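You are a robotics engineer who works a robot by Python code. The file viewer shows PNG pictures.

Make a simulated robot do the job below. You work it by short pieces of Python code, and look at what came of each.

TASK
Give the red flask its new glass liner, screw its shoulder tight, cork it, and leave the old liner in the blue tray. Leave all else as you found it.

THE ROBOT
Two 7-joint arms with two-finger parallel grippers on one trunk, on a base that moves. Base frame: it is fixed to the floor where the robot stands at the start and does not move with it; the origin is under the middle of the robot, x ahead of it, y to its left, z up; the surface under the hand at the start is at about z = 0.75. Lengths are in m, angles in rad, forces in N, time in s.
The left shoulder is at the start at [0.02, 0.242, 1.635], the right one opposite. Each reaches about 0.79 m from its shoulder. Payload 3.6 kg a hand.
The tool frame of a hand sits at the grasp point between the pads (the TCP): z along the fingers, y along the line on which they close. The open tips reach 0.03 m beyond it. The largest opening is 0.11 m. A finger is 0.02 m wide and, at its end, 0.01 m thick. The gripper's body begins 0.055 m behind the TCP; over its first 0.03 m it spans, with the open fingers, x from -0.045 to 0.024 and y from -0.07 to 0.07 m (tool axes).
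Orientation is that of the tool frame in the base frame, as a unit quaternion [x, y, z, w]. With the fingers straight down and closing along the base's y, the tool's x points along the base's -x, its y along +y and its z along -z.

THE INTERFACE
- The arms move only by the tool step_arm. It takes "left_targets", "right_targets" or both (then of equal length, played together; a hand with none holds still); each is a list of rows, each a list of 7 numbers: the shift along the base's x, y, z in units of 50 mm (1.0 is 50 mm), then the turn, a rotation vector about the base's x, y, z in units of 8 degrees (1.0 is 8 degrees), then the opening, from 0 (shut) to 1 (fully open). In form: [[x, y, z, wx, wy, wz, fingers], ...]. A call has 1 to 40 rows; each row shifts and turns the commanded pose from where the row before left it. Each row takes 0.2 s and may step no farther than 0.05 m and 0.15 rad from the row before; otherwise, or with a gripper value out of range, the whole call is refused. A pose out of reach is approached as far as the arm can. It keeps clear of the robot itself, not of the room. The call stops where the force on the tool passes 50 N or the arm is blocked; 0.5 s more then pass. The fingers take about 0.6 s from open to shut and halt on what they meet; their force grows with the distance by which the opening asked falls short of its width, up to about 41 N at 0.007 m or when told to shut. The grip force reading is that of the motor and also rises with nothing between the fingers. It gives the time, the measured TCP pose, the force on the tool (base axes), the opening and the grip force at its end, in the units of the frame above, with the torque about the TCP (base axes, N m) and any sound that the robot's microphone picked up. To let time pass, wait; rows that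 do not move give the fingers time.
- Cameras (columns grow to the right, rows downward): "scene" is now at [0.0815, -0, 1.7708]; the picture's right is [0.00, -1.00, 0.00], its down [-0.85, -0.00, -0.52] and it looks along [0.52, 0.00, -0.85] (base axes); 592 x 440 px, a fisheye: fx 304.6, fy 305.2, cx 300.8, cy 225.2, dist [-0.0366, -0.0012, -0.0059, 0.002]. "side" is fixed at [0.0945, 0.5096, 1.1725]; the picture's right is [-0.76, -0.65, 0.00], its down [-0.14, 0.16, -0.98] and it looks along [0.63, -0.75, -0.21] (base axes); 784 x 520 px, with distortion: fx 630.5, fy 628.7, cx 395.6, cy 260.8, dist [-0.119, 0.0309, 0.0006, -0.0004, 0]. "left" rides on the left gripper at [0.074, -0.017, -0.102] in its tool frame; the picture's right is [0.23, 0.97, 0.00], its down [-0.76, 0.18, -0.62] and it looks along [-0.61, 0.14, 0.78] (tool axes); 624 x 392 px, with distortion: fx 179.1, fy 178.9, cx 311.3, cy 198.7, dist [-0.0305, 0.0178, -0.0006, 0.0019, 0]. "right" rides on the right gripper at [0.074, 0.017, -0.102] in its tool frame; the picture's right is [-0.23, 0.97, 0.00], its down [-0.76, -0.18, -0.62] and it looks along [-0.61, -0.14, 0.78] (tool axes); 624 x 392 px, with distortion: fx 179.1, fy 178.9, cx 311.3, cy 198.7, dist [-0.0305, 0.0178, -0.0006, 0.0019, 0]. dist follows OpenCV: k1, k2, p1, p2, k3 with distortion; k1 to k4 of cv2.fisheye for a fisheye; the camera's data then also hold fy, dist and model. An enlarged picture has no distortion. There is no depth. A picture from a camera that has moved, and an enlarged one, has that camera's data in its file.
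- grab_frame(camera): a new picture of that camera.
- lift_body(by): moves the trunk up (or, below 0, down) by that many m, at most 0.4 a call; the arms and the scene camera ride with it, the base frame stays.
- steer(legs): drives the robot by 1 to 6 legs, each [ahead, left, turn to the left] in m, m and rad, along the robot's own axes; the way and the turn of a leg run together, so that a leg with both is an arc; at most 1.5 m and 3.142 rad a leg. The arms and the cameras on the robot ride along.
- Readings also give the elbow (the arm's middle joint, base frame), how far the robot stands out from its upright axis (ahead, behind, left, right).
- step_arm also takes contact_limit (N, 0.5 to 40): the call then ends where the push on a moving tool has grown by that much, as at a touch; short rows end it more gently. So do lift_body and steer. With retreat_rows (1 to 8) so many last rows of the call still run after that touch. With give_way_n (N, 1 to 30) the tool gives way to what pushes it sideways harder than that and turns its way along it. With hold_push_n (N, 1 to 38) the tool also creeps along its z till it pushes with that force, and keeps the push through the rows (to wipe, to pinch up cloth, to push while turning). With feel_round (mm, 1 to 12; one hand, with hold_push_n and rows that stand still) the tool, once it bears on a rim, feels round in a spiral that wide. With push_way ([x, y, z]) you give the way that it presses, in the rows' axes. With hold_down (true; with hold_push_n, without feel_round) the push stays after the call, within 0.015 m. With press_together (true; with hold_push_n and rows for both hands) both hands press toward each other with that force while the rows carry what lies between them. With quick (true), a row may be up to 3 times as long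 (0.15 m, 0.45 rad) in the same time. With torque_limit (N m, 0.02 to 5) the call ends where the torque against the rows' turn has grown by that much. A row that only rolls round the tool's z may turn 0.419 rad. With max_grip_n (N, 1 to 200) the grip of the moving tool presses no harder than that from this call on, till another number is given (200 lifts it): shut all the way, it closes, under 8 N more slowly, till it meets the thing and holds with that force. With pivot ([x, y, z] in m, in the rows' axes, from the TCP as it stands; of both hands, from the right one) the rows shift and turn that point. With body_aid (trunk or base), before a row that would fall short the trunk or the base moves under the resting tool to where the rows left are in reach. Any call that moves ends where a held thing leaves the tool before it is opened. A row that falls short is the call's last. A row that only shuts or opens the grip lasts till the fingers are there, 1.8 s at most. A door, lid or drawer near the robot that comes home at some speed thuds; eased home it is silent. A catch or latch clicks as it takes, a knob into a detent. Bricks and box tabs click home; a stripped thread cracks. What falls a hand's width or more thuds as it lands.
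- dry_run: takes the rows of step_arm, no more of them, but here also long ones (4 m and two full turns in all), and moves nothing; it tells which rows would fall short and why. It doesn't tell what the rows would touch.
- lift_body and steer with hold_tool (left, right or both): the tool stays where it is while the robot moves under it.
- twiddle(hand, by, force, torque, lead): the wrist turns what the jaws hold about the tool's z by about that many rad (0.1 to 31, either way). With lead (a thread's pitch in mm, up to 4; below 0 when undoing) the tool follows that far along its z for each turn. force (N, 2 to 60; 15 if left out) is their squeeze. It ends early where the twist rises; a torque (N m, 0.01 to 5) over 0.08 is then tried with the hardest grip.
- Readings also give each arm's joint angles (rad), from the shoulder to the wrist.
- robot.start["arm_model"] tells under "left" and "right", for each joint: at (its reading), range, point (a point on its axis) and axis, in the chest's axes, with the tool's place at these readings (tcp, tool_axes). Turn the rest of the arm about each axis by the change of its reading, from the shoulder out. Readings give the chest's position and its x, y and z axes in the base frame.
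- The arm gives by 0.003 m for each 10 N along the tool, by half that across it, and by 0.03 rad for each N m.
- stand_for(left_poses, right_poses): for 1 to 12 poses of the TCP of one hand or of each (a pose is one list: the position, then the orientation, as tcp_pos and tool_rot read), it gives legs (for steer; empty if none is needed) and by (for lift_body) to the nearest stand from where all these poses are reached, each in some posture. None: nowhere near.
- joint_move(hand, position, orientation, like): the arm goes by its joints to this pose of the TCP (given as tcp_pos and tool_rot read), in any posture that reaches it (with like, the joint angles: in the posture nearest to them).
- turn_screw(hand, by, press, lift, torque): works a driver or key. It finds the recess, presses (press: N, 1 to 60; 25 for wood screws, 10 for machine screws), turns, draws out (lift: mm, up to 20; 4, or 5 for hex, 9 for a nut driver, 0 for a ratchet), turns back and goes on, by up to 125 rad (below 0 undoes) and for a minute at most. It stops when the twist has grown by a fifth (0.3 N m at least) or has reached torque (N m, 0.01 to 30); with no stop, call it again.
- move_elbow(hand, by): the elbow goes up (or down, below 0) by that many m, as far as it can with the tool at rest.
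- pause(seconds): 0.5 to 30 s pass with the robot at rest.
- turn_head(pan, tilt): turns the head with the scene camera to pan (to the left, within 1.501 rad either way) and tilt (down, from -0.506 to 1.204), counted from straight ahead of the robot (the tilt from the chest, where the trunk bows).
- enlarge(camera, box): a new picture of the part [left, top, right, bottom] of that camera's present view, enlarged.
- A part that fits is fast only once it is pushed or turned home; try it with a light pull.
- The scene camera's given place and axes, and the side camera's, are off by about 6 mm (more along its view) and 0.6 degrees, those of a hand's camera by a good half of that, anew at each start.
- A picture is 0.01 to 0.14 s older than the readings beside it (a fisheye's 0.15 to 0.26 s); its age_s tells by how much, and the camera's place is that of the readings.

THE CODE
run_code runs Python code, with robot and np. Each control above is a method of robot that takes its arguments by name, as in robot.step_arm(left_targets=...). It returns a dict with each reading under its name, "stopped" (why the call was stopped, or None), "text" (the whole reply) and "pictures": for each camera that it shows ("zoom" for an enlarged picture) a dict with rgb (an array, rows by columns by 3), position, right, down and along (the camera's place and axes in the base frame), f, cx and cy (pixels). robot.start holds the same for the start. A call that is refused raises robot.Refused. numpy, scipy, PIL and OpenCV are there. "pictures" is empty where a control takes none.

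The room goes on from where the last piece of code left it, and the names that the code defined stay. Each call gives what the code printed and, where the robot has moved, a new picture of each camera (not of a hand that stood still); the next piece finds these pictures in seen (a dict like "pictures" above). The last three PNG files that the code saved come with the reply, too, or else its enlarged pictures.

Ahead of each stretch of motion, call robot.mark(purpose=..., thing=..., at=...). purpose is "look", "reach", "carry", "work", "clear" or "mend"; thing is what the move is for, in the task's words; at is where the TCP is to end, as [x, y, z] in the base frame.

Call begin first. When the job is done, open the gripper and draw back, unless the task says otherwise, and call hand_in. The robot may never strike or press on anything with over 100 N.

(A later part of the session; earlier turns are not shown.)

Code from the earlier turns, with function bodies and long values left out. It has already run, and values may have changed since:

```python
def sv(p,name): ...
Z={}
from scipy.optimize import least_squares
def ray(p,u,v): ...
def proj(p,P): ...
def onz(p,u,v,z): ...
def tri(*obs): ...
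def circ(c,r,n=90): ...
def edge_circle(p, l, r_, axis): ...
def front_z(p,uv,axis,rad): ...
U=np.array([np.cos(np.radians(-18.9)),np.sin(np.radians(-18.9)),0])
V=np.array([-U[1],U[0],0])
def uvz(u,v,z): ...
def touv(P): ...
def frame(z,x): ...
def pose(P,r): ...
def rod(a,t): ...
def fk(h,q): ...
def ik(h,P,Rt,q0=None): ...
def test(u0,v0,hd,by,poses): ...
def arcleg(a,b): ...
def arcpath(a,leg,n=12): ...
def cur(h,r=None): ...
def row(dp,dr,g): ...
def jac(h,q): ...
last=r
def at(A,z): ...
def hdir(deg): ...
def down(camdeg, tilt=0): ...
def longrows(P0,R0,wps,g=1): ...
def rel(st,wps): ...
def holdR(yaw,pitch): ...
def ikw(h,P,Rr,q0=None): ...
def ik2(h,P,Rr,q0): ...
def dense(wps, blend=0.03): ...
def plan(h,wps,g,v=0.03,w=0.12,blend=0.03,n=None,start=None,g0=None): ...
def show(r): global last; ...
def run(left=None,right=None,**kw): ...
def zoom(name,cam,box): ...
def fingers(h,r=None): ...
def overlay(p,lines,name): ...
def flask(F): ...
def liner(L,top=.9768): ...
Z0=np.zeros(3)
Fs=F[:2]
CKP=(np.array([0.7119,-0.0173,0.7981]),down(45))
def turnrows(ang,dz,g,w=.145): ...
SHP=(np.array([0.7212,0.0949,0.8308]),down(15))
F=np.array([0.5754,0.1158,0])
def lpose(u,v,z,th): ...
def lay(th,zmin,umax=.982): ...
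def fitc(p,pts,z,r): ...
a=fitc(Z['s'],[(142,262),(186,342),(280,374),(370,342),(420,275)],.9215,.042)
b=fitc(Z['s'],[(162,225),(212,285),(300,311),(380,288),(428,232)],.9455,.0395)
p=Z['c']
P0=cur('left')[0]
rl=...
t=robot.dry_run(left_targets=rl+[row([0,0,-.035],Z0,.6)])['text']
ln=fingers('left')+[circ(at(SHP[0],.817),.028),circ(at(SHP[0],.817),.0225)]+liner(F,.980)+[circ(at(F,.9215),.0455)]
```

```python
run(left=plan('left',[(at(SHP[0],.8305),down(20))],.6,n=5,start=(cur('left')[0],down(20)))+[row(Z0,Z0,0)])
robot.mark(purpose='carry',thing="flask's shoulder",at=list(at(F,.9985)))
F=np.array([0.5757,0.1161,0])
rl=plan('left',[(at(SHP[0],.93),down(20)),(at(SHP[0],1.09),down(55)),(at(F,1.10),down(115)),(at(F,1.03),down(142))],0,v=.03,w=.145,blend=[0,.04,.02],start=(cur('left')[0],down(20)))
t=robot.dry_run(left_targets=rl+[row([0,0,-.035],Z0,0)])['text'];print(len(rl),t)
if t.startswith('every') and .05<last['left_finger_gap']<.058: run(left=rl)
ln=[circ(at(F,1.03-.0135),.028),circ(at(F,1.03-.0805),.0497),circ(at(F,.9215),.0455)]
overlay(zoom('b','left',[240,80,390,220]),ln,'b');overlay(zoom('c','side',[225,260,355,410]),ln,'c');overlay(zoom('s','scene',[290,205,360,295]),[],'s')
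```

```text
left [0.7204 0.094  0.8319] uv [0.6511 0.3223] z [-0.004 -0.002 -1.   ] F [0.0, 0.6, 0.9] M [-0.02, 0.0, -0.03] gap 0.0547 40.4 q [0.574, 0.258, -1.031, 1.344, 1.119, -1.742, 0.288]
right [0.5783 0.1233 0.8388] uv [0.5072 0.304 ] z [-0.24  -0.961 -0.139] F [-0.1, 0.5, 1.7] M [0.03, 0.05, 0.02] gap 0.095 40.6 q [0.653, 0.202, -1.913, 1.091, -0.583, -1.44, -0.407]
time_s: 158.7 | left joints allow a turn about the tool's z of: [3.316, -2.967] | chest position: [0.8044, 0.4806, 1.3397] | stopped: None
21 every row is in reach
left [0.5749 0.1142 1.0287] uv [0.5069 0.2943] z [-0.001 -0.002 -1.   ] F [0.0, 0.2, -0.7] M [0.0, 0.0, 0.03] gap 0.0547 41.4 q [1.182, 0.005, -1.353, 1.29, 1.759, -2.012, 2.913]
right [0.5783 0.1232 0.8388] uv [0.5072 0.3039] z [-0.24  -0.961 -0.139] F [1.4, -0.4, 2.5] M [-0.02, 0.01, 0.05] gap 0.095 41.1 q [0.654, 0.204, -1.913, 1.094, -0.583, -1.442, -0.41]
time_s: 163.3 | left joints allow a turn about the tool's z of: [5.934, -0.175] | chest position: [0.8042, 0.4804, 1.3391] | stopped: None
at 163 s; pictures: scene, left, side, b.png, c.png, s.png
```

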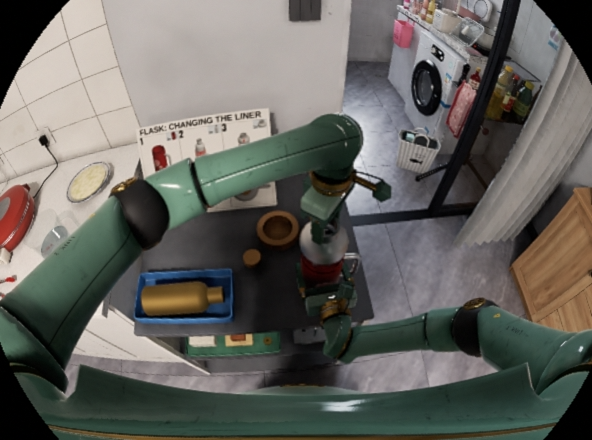

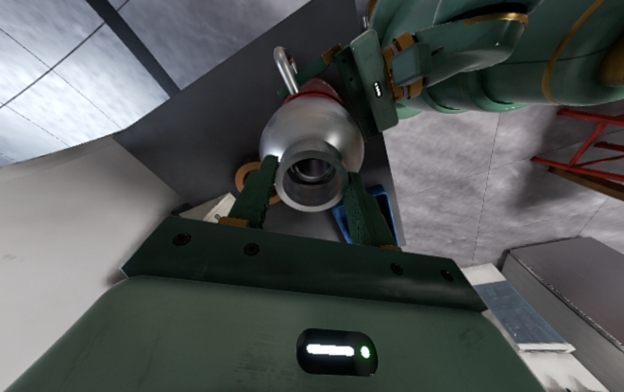

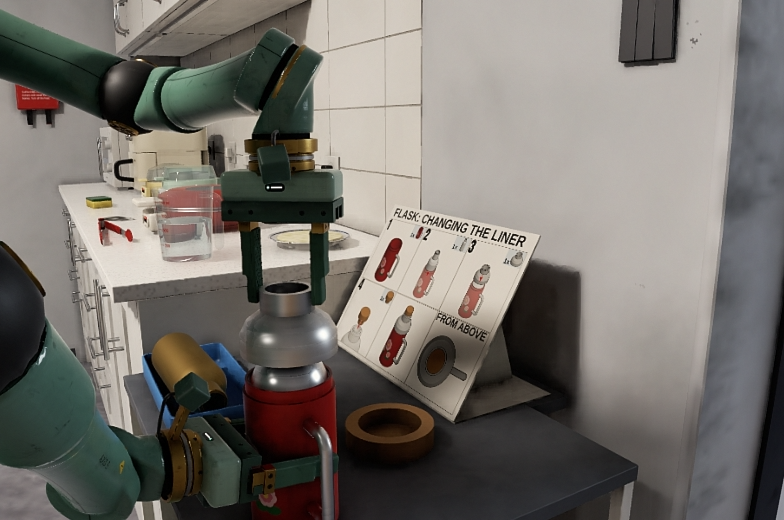

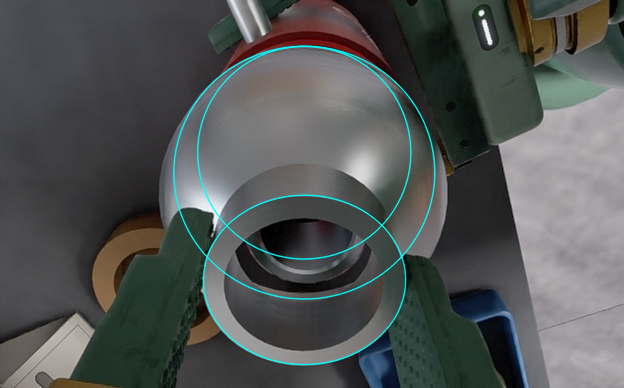

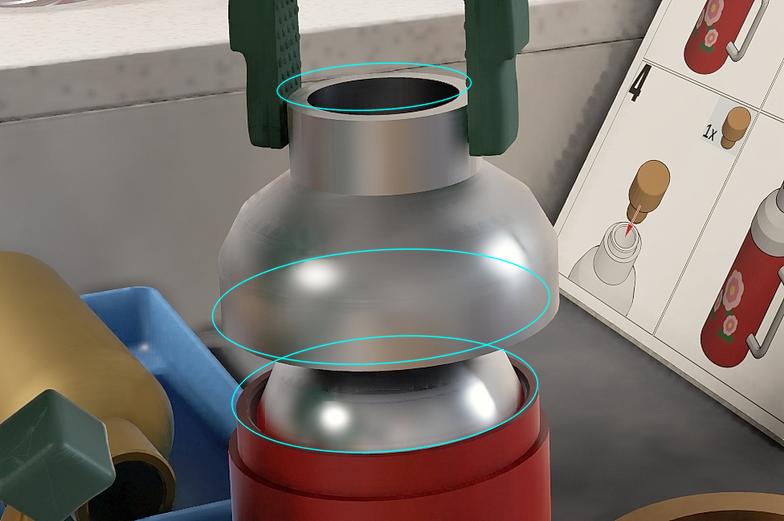

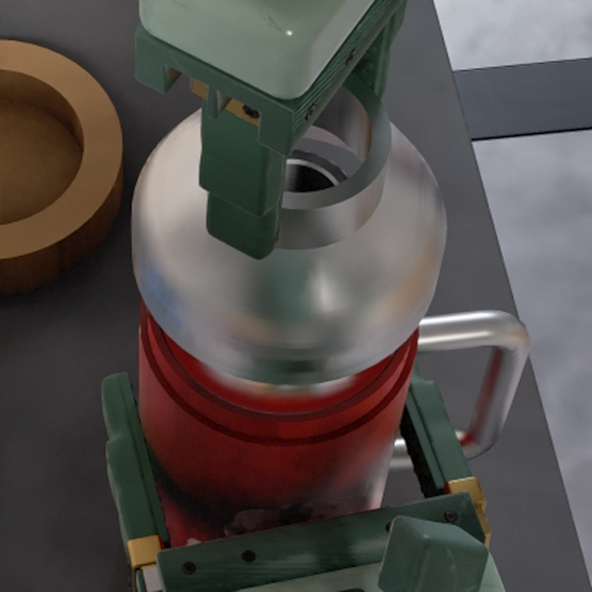

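```python
rl=[row([.0004,.0008,-.003],Z0,0)]*2+[row([0,0,-.003],Z0,0)]*4+[row([0,0,-.002],Z0,0)]*9
run(left=rl,contact_limit=5)
ln=[circ(at(F,.9835),.028),circ(at(F,.917),.0497)]
overlay(zoom('b','left',[240,80,390,220]),[],'b');overlay(zoom('c','side',[225,280,355,430]),ln,'c');overlay(zoom('s','right',[60,0,470,200]),[],'s')
```

```text
left [0.5753 0.1186 0.9979] uv [0.5059 0.2986] z [ 0.003 -0.004 -1.   ] F [0.0, 0.4, 1.1] M [0.01, -0.1, -0.01] gap 0.0547 40.8 q [1.129, -0.009, -1.367, 1.243, 1.676, -1.946, 2.85]
right [0.5783 0.1233 0.8387] uv [0.5072 0.304 ] z [-0.239 -0.961 -0.136] F [0.6, 1.1, 2.7] M [-0.08, -0.01, -0.01] gap 0.095 40.4 q [0.654, 0.204, -1.913, 1.093, -0.585, -1.442, -0.407]
time_s: 166.8 | left joints allow a turn about the tool's z of: [5.76, -0.175] | chest position: [0.8043, 0.4806, 1.3391] | stopped in row 15 (left hand): the force on the tool changed by as much as was asked; the commanded pose now lies on the row's line, as far along as the tool got | stopped: stopped in row 15 (left hand): the force on the tool changed by as much as was asked; the commanded pose now lies on the row's line, as far along as the tool got
at 167 s; pictures: scene, left, side, b.png, c.png, s.png
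```

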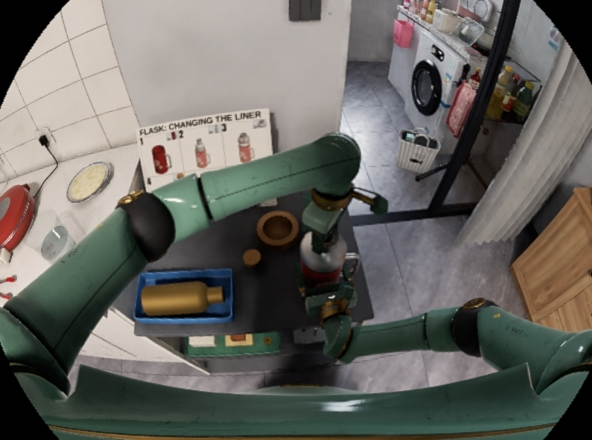

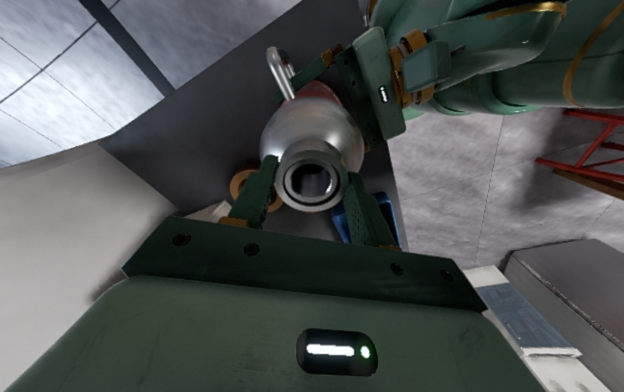

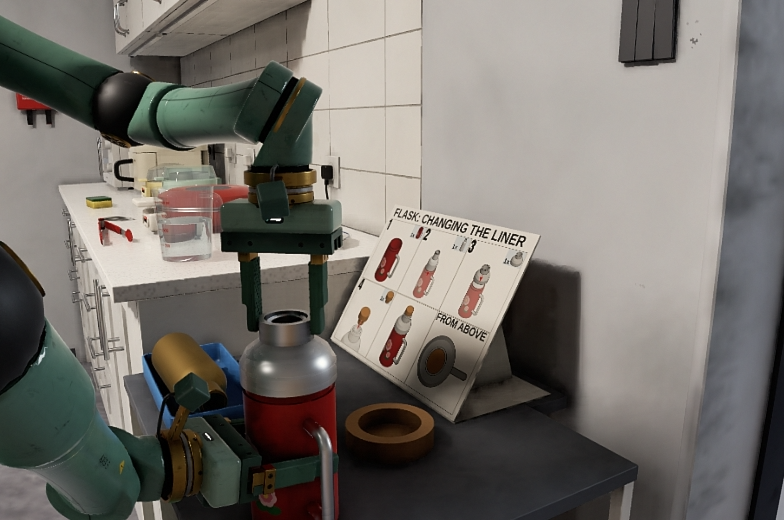

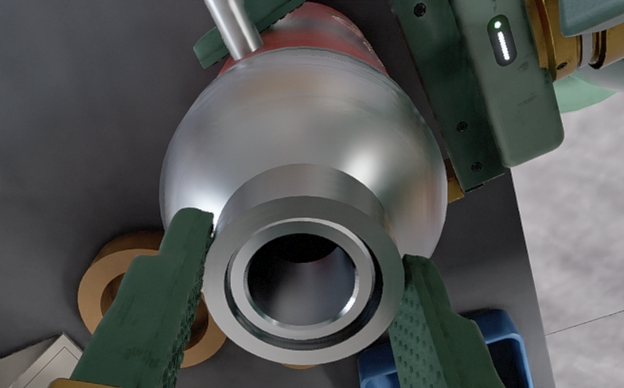

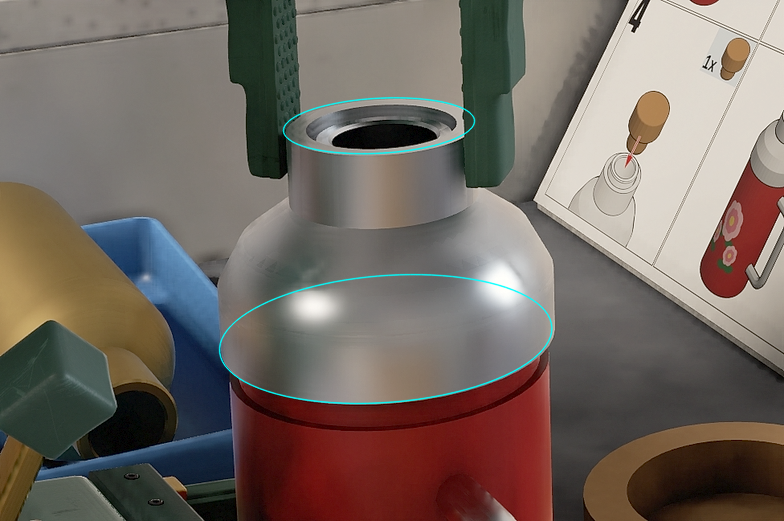

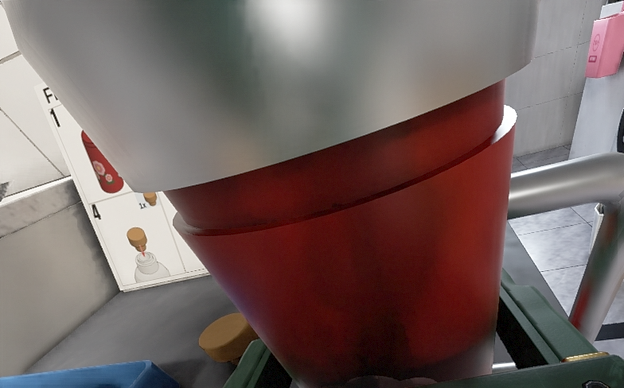

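```python
robot.mark(purpose='work',thing="flask's shoulder",at=list(at(F,.989)))
ang=np.radians(-320)
rl=[row([-.0003,-.0007,-.001],Z0,0)]+turnrows(ang,ang/2/np.pi*.003,0,w=.18)
run(left=rl,torque_limit=0.35)
overlay(zoom('c','side',[225,280,355,430]),ln,'c');overlay(zoom('s','right',[60,0,470,200]),[],'s')
```

```text
left [0.5754 0.117  0.9962] uv [0.5065 0.2971] z [ 0.     0.002 -1.   ] F [-1.7, 1.0, 3.2] M [-0.02, 0.02, 0.05] gap 0.0547 40.9 q [1.056, -0.026, -1.26, 1.234, 1.616, -2.03, -2.733]
right [0.5773 0.1226 0.8387] uv [0.5065 0.303 ] z [-0.24  -0.961 -0.138] F [0.7, -1.1, 1.7] M [-0.11, -0.01, -0.02] gap 0.095 41.0 q [0.653, 0.202, -1.911, 1.091, -0.581, -1.443, -0.41]
time_s: 173.9 | left joints allow a turn about the tool's z of: [0.175, -5.76] | chest position: [0.8042, 0.4807, 1.3391] | stopped: None
at 174 s; pictures: scene, left, side, c.png, s.png
```

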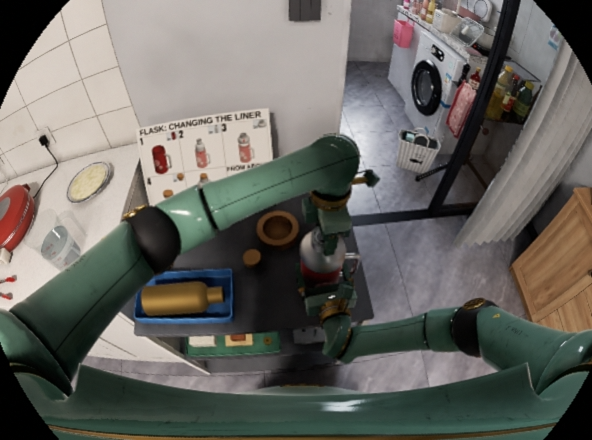

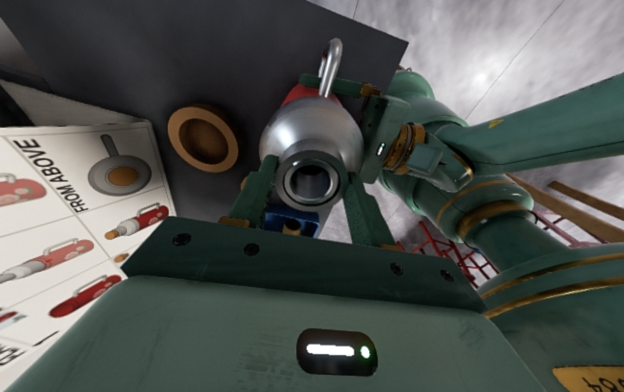

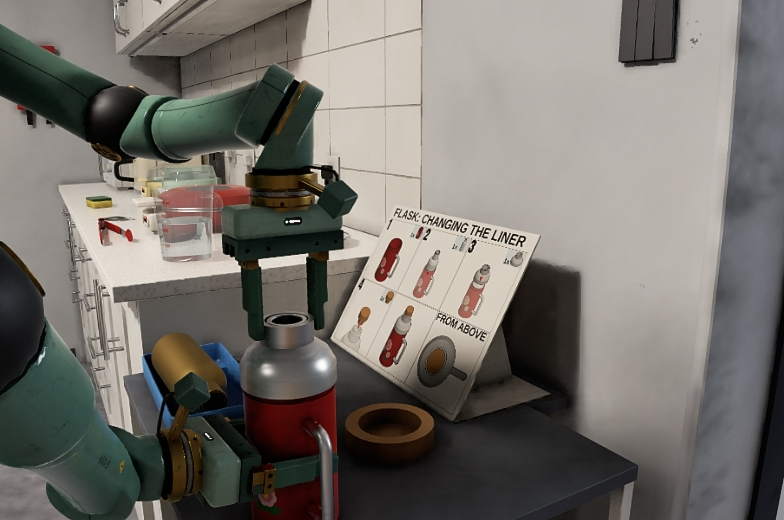

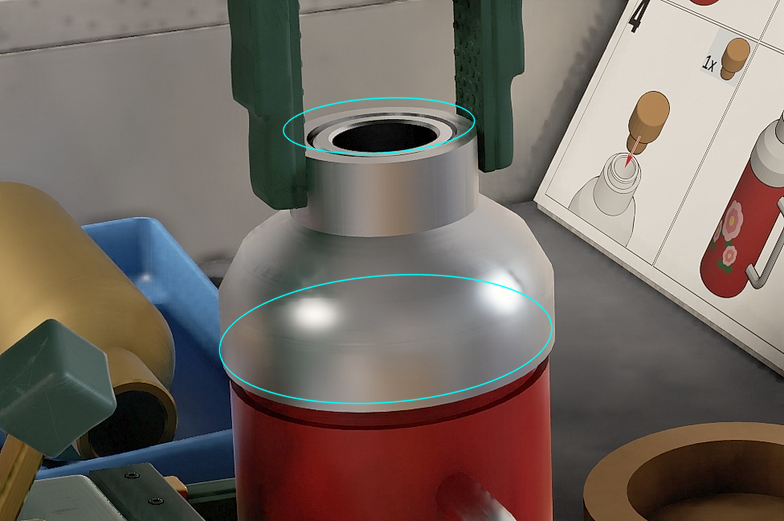

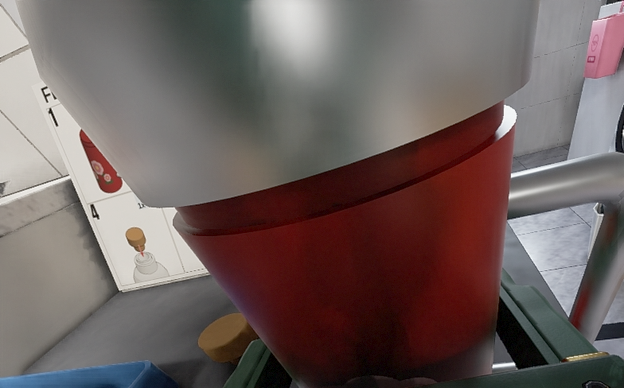

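```python
def yaw(h='left'):
    x=cur(h)[1].apply([1,0,0]);return np.degrees(np.arctan2(x@V,x@U))
print(yaw())
for k in range(2):
    run(left=[row([-.0002*(k==0),0,.001],Z0,0),row(Z0,Z0,.6)]+turnrows(np.radians(318),0,.6,w=.4)+[row(Z0,Z0,0)])
    ang=np.radians(-318)
    run(left=turnrows(ang,ang/2/np.pi*.003-.001,0,w=.2),torque_limit=0.35);print(yaw())
    if last['stopped']:break
overlay(zoom('c','side',[225,280,355,430]),flask(F)[1:-1],'c');overlay(zoom('s','right',[60,0,470,200]),[],'s')
```

```text
-177.78171726477345
left [0.5774 0.1167 0.9962] uv [0.5085 0.2974] z [ 0.003 -0.002 -1.   ] F [0.3, 1.0, 0.7] M [0.01, 0.01, -0.04] gap 0.0541 40.7 q [1.131, -0.009, -1.377, 1.234, 1.674, -1.93, 2.812]
right [0.577  0.1226 0.8387] uv [0.5062 0.3029] z [-0.238 -0.962 -0.134] F [-1.3, 0.6, 1.6] M [-0.07, -0.02, 0.03] gap 0.095 41.0 q [0.653, 0.204, -1.913, 1.091, -0.583, -1.442, -0.407]
time_s: 178.7 | left joints allow a turn about the tool's z of: [5.76, -0.175] | chest position: [0.8043, 0.4805, 1.3391] | stopped: None
left [0.5761 0.1168 0.9925] uv [0.5072 0.2971] z [ 0.006  0.001 -1.   ] F [0.8, 0.6, -0.2] M [-0.04, -0.02, 0.08] gap 0.0541 40.9 q [1.052, -0.03, -1.264, 1.223, 1.607, -2.023, -2.745]
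right [0.5771 0.1224 0.8387] uv [0.5063 0.3027] z [-0.24  -0.961 -0.139] F [-0.7, -0.7, 1.4] M [-0.02, 0.02, -0.09] gap 0.095 40.7 q [0.653, 0.202, -1.911, 1.091, -0.583, -1.443, -0.408]
time_s: 184.9 | left joints allow a turn about the tool's z of: [0.175, -5.76] | chest position: [0.8043, 0.4805, 1.3391] | stopped: None
-178.12233128616708
left [0.5763 0.1169 0.993 ] uv [0.5074 0.2973] z [ 0.002  0.003 -1.   ] F [1.4, -0.4, 1.0] M [0.01, 0.07, -0.02] gap 0.0542 40.3 q [1.122, -0.009, -1.368, 1.232, 1.667, -1.934, 2.803]
right [0.577  0.1225 0.8386] uv [0.5062 0.3028] z [-0.239 -0.962 -0.133] F [-0.6, -0.5, 0.9] M [-0.1, -0.07, 0.09] gap 0.095 40.8 q [0.654, 0.204, -1.911, 1.096, -0.585, -1.445, -0.408]
time_s: 189.8 | left joints allow a turn about the tool's z of: [5.76, -0.175] | chest position: [0.804, 0.4821, 1.3376] | stopped: None
left [0.5767 0.1168 0.9908] uv [0.5078 0.2973] z [ 0.     0.002 -1.   ] F [1.4, 1.0, 1.0] M [-0.02, 0.0, 0.07] gap 0.0542 40.9 q [1.056, -0.024, -1.272, 1.225, 1.609, -2.009, -2.758]
right [0.577  0.1223 0.8386] uv [0.5063 0.3026] z [-0.242 -0.96  -0.137] F [-1.1, -0.9, 0.0] M [0.0, 0.02, -0.07] gap 0.095 40.1 q [0.654, 0.204, -1.911, 1.096, -0.581, -1.445, -0.41]
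time_s: 196.0 | left joints allow a turn about the tool's z of: [0.175, -5.76] | chest position: [0.804, 0.4821, 1.3376] | stopped: None
-178.5923072903135
at 196 s; pictures: scene, left, side, c.png, s.png
```

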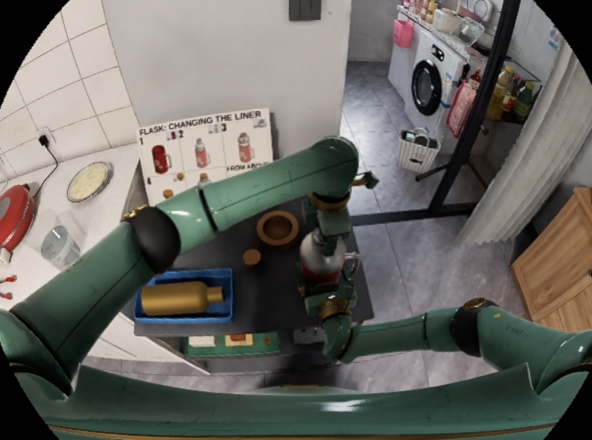

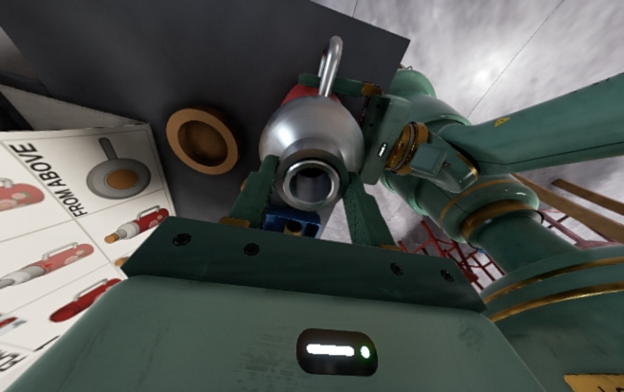

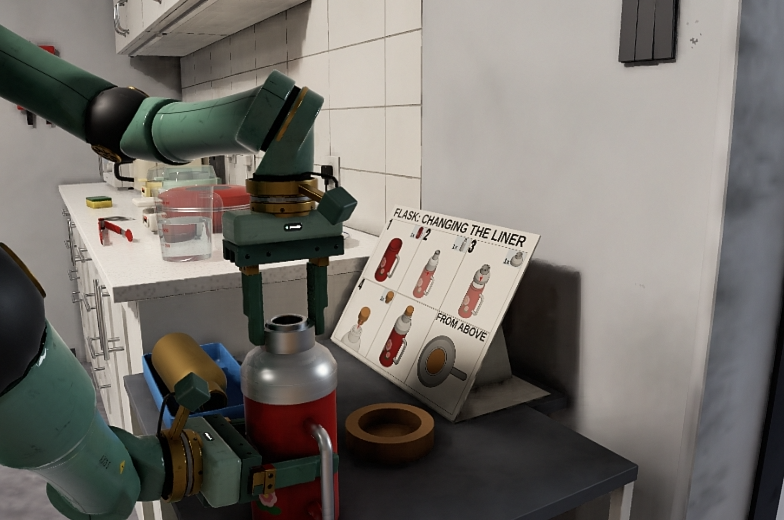

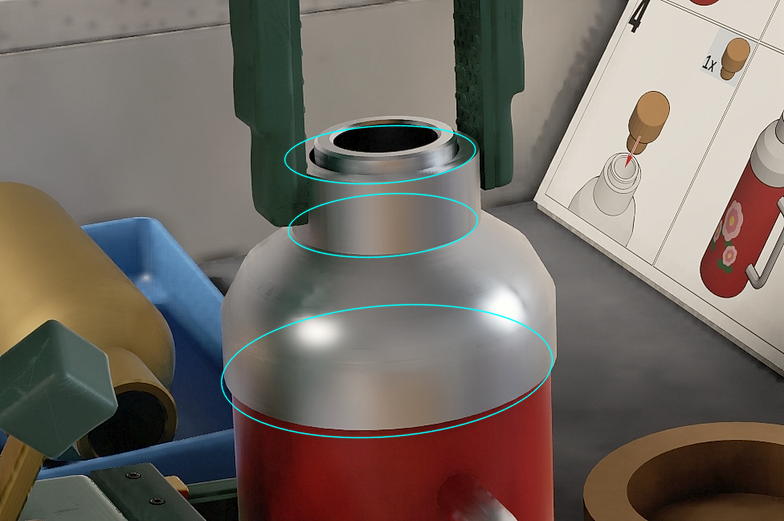

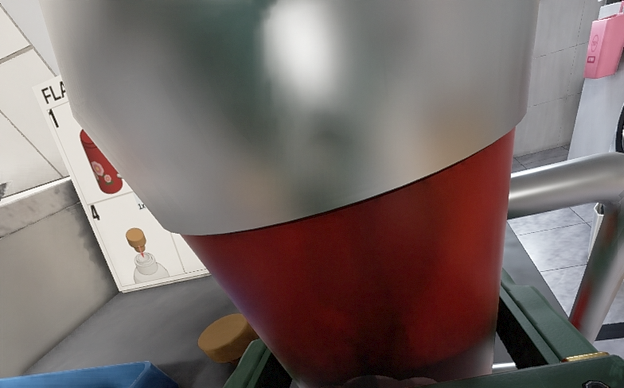

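```python
run(left=[row([.0002,.0001,0],Z0,0),row(Z0,Z0,.6)]+turnrows(np.radians(318),0,.6,w=.4)+[row(Z0,Z0,0)]);print(yaw())
rl=[row([0,0,-w/2/np.pi*.003],[0,0,-w],0) for w in [.07]+[.14]*8+[.1]*2+[.06]*22]
run(left=rl,torque_limit=0.42);print(yaw())
overlay(zoom('c','side',[225,280,355,430]),flask(F)[1:-1],'c')
```

```text
left [0.5765 0.117  0.9909] uv [0.5075 0.2974] z [ 0.005  0.001 -1.   ] F [2.1, 0.3, 0.6] M [0.0, -0.02, 0.02] gap 0.0548 40.5 q [1.101, -0.014, -1.346, 1.222, 1.648, -1.946, 2.791]
right [0.577  0.1224 0.8386] uv [0.5062 0.3027] z [-0.238 -0.961 -0.137] F [-1.8, -0.6, 0.9] M [-0.11, -0.01, 0.04] gap 0.095 40.4 q [0.653, 0.202, -1.913, 1.091, -0.585, -1.443, -0.407]
time_s: 200.8 | left joints allow a turn about the tool's z of: [5.76, -0.175] | chest position: [0.8044, 0.4825, 1.3389] | stopped: None
139.56633584555715
left [0.5763 0.1158 0.9895] uv [0.5077 0.2962] z [ 0.002 -0.004 -1.   ] F [1.2, 0.8, 1.9] M [-0.06, 0.04, -0.29] gap 0.0548 41.0 q [1.079, -0.017, -1.314, 1.225, 1.62, -1.97, 0.84]
right [0.5771 0.1222 0.8386] uv [0.5064 0.3025] z [-0.244 -0.96  -0.135] F [-1.0, 0.1, 1.3] M [0.0, -0.01, 0.2] gap 0.095 40.8 q [0.653, 0.201, -1.909, 1.087, -0.583, -1.443, -0.408]
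time_s: 206.2 | left joints allow a turn about the tool's z of: [3.84, -2.094] | chest position: [0.8044, 0.4826, 1.3389] | stopped in row 21 (left hand): the torque grew by the amount asked; the commanded pose is now the measured one | stopped: stopped in row 21 (left hand): the torque grew by the amount asked; the commanded pose is now the measured one
27.73276697002788
at 206 s; pictures: scene, left, side, c.png
```

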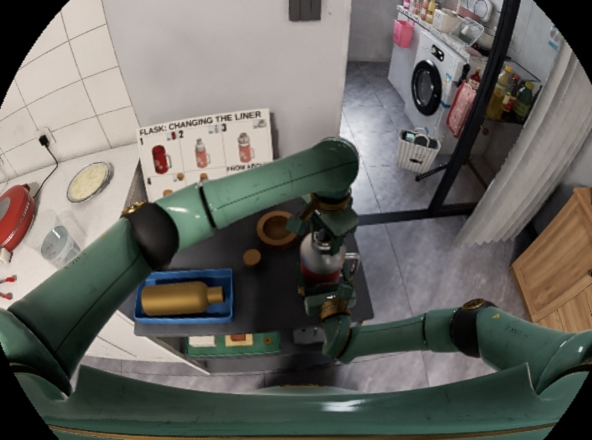

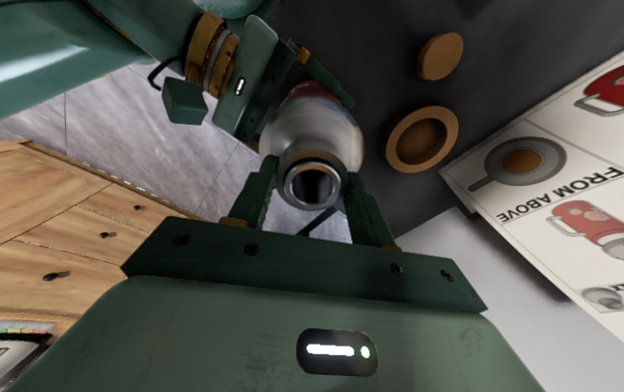

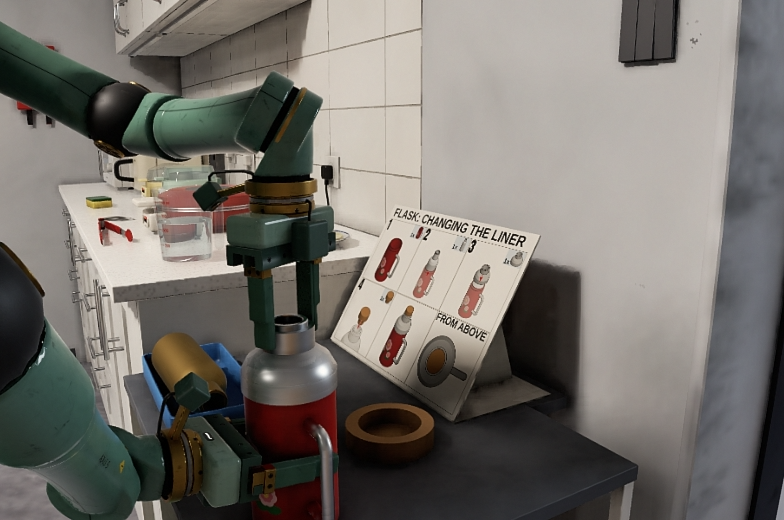

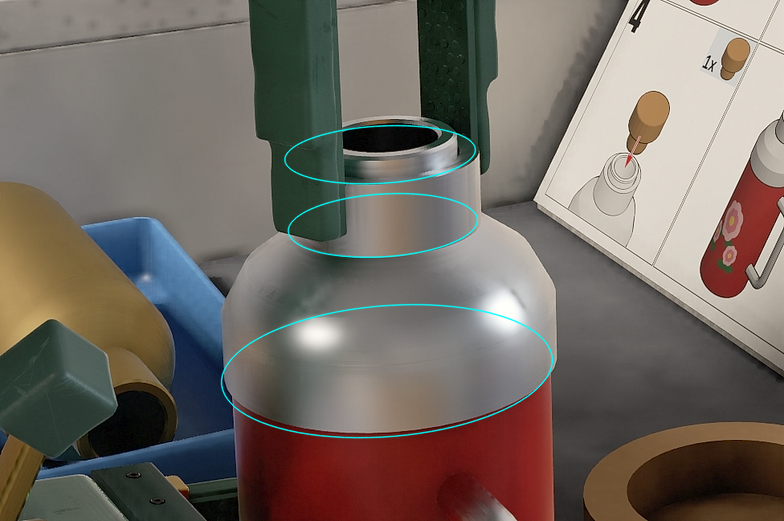

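```python
for k in range(8):
    r=robot.step_arm(left_targets=[row(Z0,[0,0,-.03],0)]*(5 if k==0 else 2),torque_limit=1.3);last=r
    print(round(yaw(),1),r['left_moment'],r['right_moment'],r['left_wrist_force'],r['left_finger_gap'],r['stopped'],[l for l in r['text'].splitlines() if 'sound' in l or 'hear' in l])
    if r['stopped'] or (r['left_moment'][2]-r['right_moment'][2])/2>0.78:break
show(r)
overlay(zoom('c','side',[200,270,400,520]),[],'c');overlay(zoom('s','right',[60,0,470,200]),[],'s')
```

```text
20.3 [0.01, -0.03, 0.47] [-0.05, 0.03, -0.44] [-0.3, 2.3, 1.3] 0.0544 None []
16.8 [0.02, 0.01, 0.3] [-0.08, 0.06, -0.29] [0.2, 1.2, -0.8] 0.0544 None []
13.5 [0.1, 0.06, 0.22] [-0.16, 0.05, -0.18] [0.9, 1.4, 1.3] 0.0534 None []
10.3 [-0.06, 0.03, 0.64] [-0.14, -0.01, -0.51] [-0.4, -0.5, 1.2] 0.0534 None []
7.1 [0.01, 0.02, 0.63] [-0.03, -0.03, -0.49] [0.2, 0.6, -0.4] 0.0535 None []
3.6 [-0.07, 0.02, 0.61] [0.02, -0.02, -0.53] [0.9, 0.6, 0.7] 0.0535 None []
0.7 [-0.01, 0.03, 1.06] [0.0, 0.01, -0.9] [0.3, 1.7, -0.3] 0.0538 None []
left [0.5774 0.116  0.9883] uv [0.5087 0.2968] z [ 0.  0. -1.] F [0.3, 1.7, -0.3] M [-0.01, 0.03, 1.06] gap 0.0538 36.3 q [1.073, -0.019, -1.306, 1.222, 1.618, -1.974, 0.363]
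right [0.5774 0.1227 0.8397] uv [0.5065 0.3031] z [-0.276 -0.951 -0.136] F [1.1, -2.3, 2.0] M [0.0, 0.01, -0.9] gap 0.095 40.8 q [0.639, 0.187, -1.887, 1.075, -0.562, -1.464, -0.417]
time_s: 211.3 | left joints allow a turn about the tool's z of: [3.316, -2.618] | chest position: [0.8045, 0.4823, 1.3389] | stopped: None
at 211 s; pictures: scene, left, side, c.png, s.png
```

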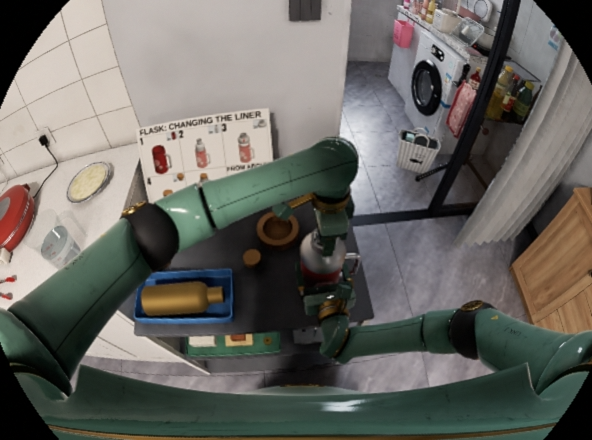

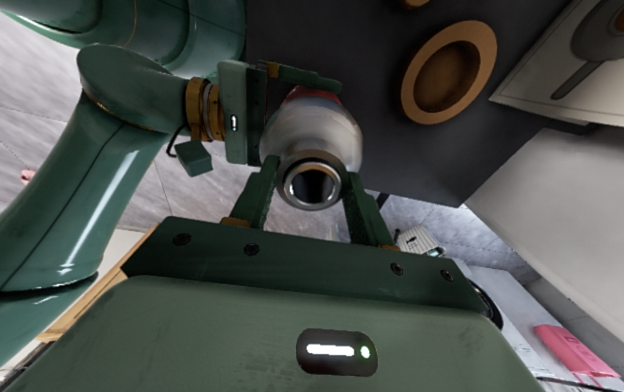

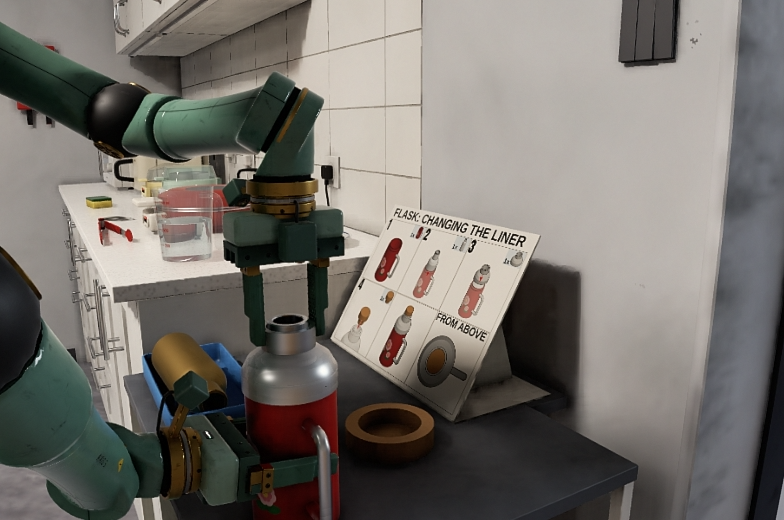

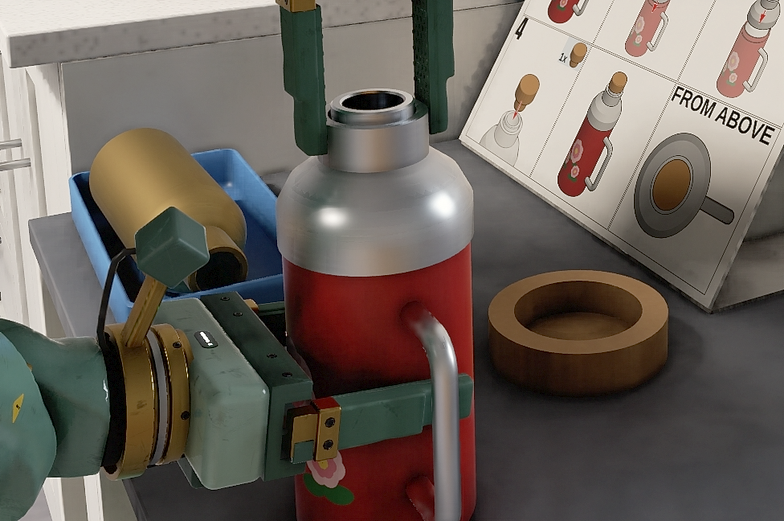

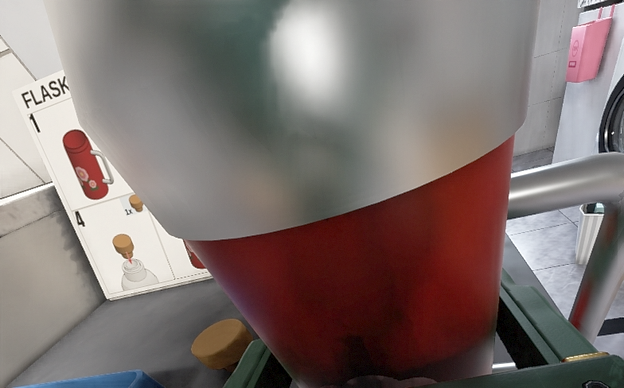

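```python
robot.mark(purpose='clear',thing="flask's shoulder",at=list(at(F,1.05)))
run(left=[row(Z0,[0,0,.03],0),row(Z0,[0,0,.025],0),row(Z0,Z0,.64)])
P0=cur('left')[0]
rl=plan('left',[(P0+[0,0,.065],down(8)),(at(CKP[0],1.045),down(45)),(at(CKP[0],.835),down(45))],.62,v=.035,w=.145,blend=[.02,.05])
t=robot.dry_run(left_targets=rl+[row([0,0,-.038],Z0,.6)])['text'];print(len(rl),t)
robot.mark(purpose='reach',thing='cork',at=list(CKP[0]))
if t.startswith('every'): run(left=rl)
overlay(zoom('b','left',[240,80,390,220]),fingers('left')+[circ(at(CKP[0],.787),.0243)],'b');overlay(zoom('c','side',[230,285,350,415]),[],'c')
```

```text
left [0.5774 0.1164 0.9879] uv [0.5086 0.2972] z [-0.    -0.002 -1.   ] F [0.2, -0.9, -0.3] M [0.0, 0.02, 0.03] gap 0.0703 0.1 q [1.073, -0.019, -1.306, 1.223, 1.616, -1.972, 0.387]
right [0.5776 0.1233 0.8397] uv [0.5065 0.3037] z [-0.253 -0.958 -0.136] F [-0.8, -0.5, 3.9] M [-0.08, 0.02, -0.11] gap 0.095 40.9 q [0.648, 0.197, -1.904, 1.086, -0.576, -1.45, -0.412]
time_s: 212.1 | left joints allow a turn about the tool's z of: [3.316, -2.618] | chest position: [0.8043, 0.4824, 1.3389] | stopped: None
15 every row is in reach
left [ 0.7127 -0.0172  0.837 ] uv [0.6798 0.2146] z [ 0.001  0.004 -1.   ] F [0.4, -0.2, -1.1] M [0.0, 0.02, 0.01] gap 0.0673 0.1 q [0.902, 0.18, -1.223, 0.817, 1.344, -1.463, 0.38]
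right [0.5776 0.1234 0.8397] uv [0.5065 0.3038] z [-0.25  -0.959 -0.135] F [1.0, 0.3, 2.6] M [0.02, 0.0, -0.03] gap 0.095 40.9 q [0.651, 0.201, -1.904, 1.093, -0.576, -1.449, -0.414]
time_s: 215.6 | left joints allow a turn about the tool's z of: [3.316, -2.618] | chest position: [0.8055, 0.4823, 1.3376] | stopped: None
at 216 s; pictures: scene, left, side, b.png, c.png
```

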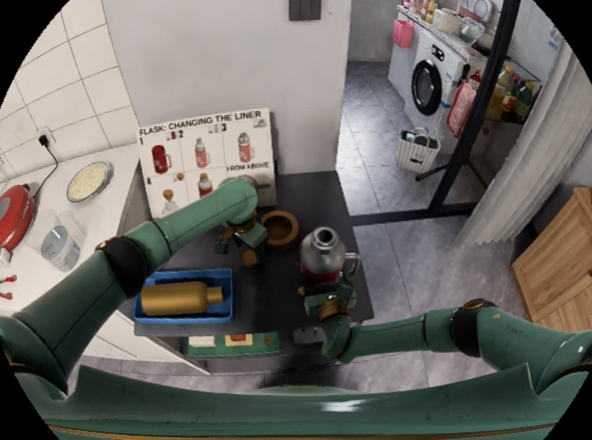

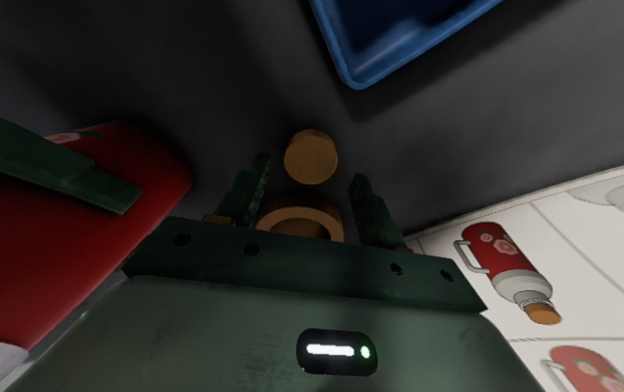

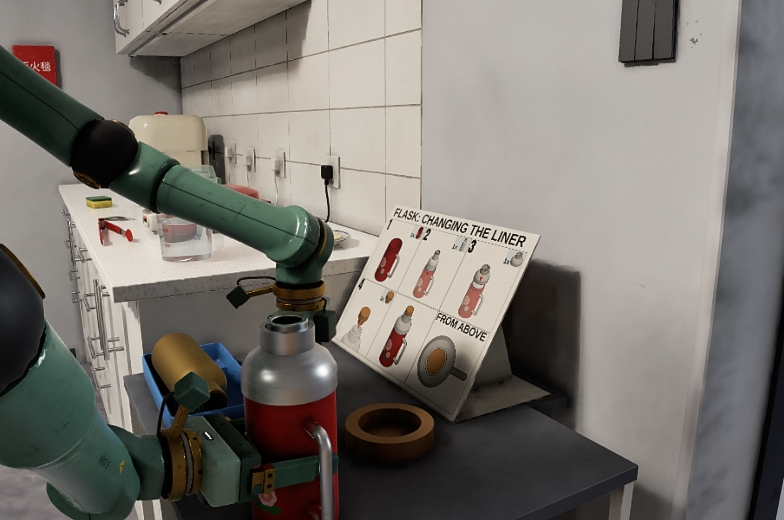

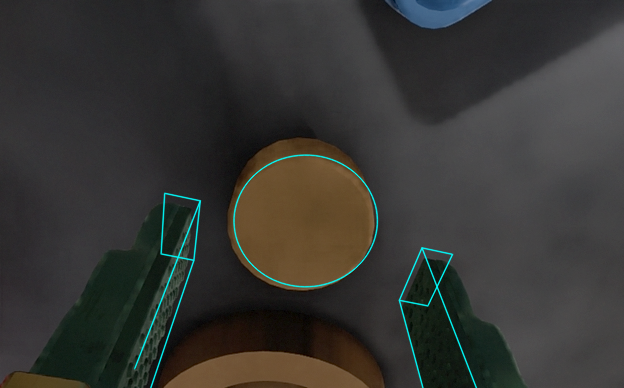

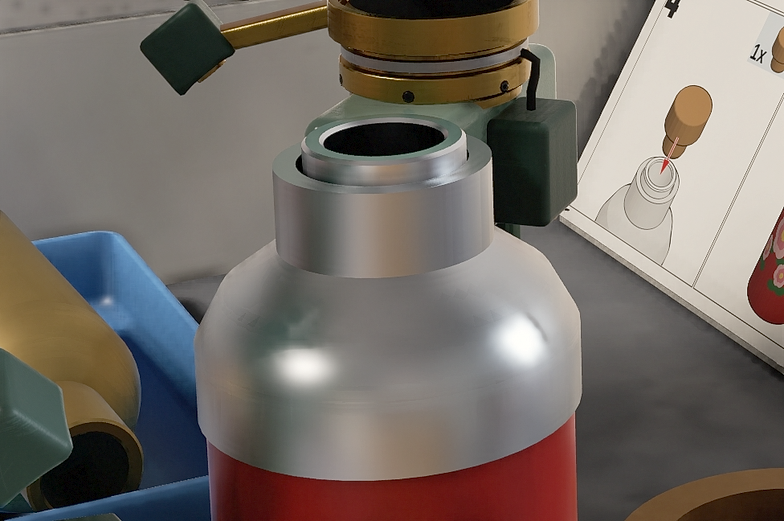

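```python
run(left=plan('left',[(CKP[0]+[0,0,.0005],down(45))],.56,n=5,start=(cur('left')[0],down(45)))+[row(Z0,Z0,0)])
robot.mark(purpose='carry',thing='cork',at=list(at(F,1.011)))
F=np.array([0.5761,0.1163,0])
P0=(cur('left')[0]+CKP[0])/2
rl=plan('left',[(at(CKP[0],1.06),down(45)),(at(F,1.065),down(45)),(at(F,1.036),down(45))],0,v=.035,blend=[.05,.014],start=(P0,down(45)))
if .044<last['left_finger_gap']<.051: run(left=rl)
overlay(zoom('b','left',[240,90,390,240]),[],'b');overlay(zoom('c','side',[240,250,340,350]),[],'c');overlay(zoom('s','scene',[298,205,352,260]),[],'s')
```

```text
left [ 0.7108 -0.0177  0.7979] uv [0.6782 0.2135] z [ 0.001  0.002 -1.   ] F [0.2, 0.2, 0.0] M [-0.02, 0.05, 0.01] gap 0.0467 40.6 q [0.897, 0.04, -1.215, 0.497, 1.299, -1.285, 0.176]
right [0.5776 0.1234 0.8397] uv [0.5065 0.3038] z [-0.25  -0.959 -0.135] F [-0.3, 1.2, 1.8] M [-0.02, 0.04, -0.02] gap 0.095 40.6 q [0.651, 0.201, -1.904, 1.094, -0.576, -1.449, -0.414]
time_s: 217.9 | left joints allow a turn about the tool's z of: [3.142, -2.793] | chest position: [0.8056, 0.4822, 1.3376] | stopped: None
left [0.5758 0.1151 1.0344] uv [0.5075 0.2954] z [ 0.002  0.    -1.   ] F [0.2, 0.4, -0.2] M [-0.01, 0.02, -0.01] gap 0.0467 41.2 q [1.192, 0.002, -1.344, 1.293, 1.78, -2.035, 1.239]
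right [0.5776 0.1234 0.8397] uv [0.5065 0.3038] z [-0.248 -0.959 -0.135] F [1.0, 1.3, 1.4] M [-0.05, 0.01, 0.01] gap 0.095 40.4 q [0.649, 0.199, -1.906, 1.086, -0.579, -1.447, -0.41]
time_s: 221.5 | left joints allow a turn about the tool's z of: [4.189, -1.745] | chest position: [0.8051, 0.4828, 1.3388] | stopped: None
at 221 s; pictures: scene, left, side, b.png, c.png, s.png
```

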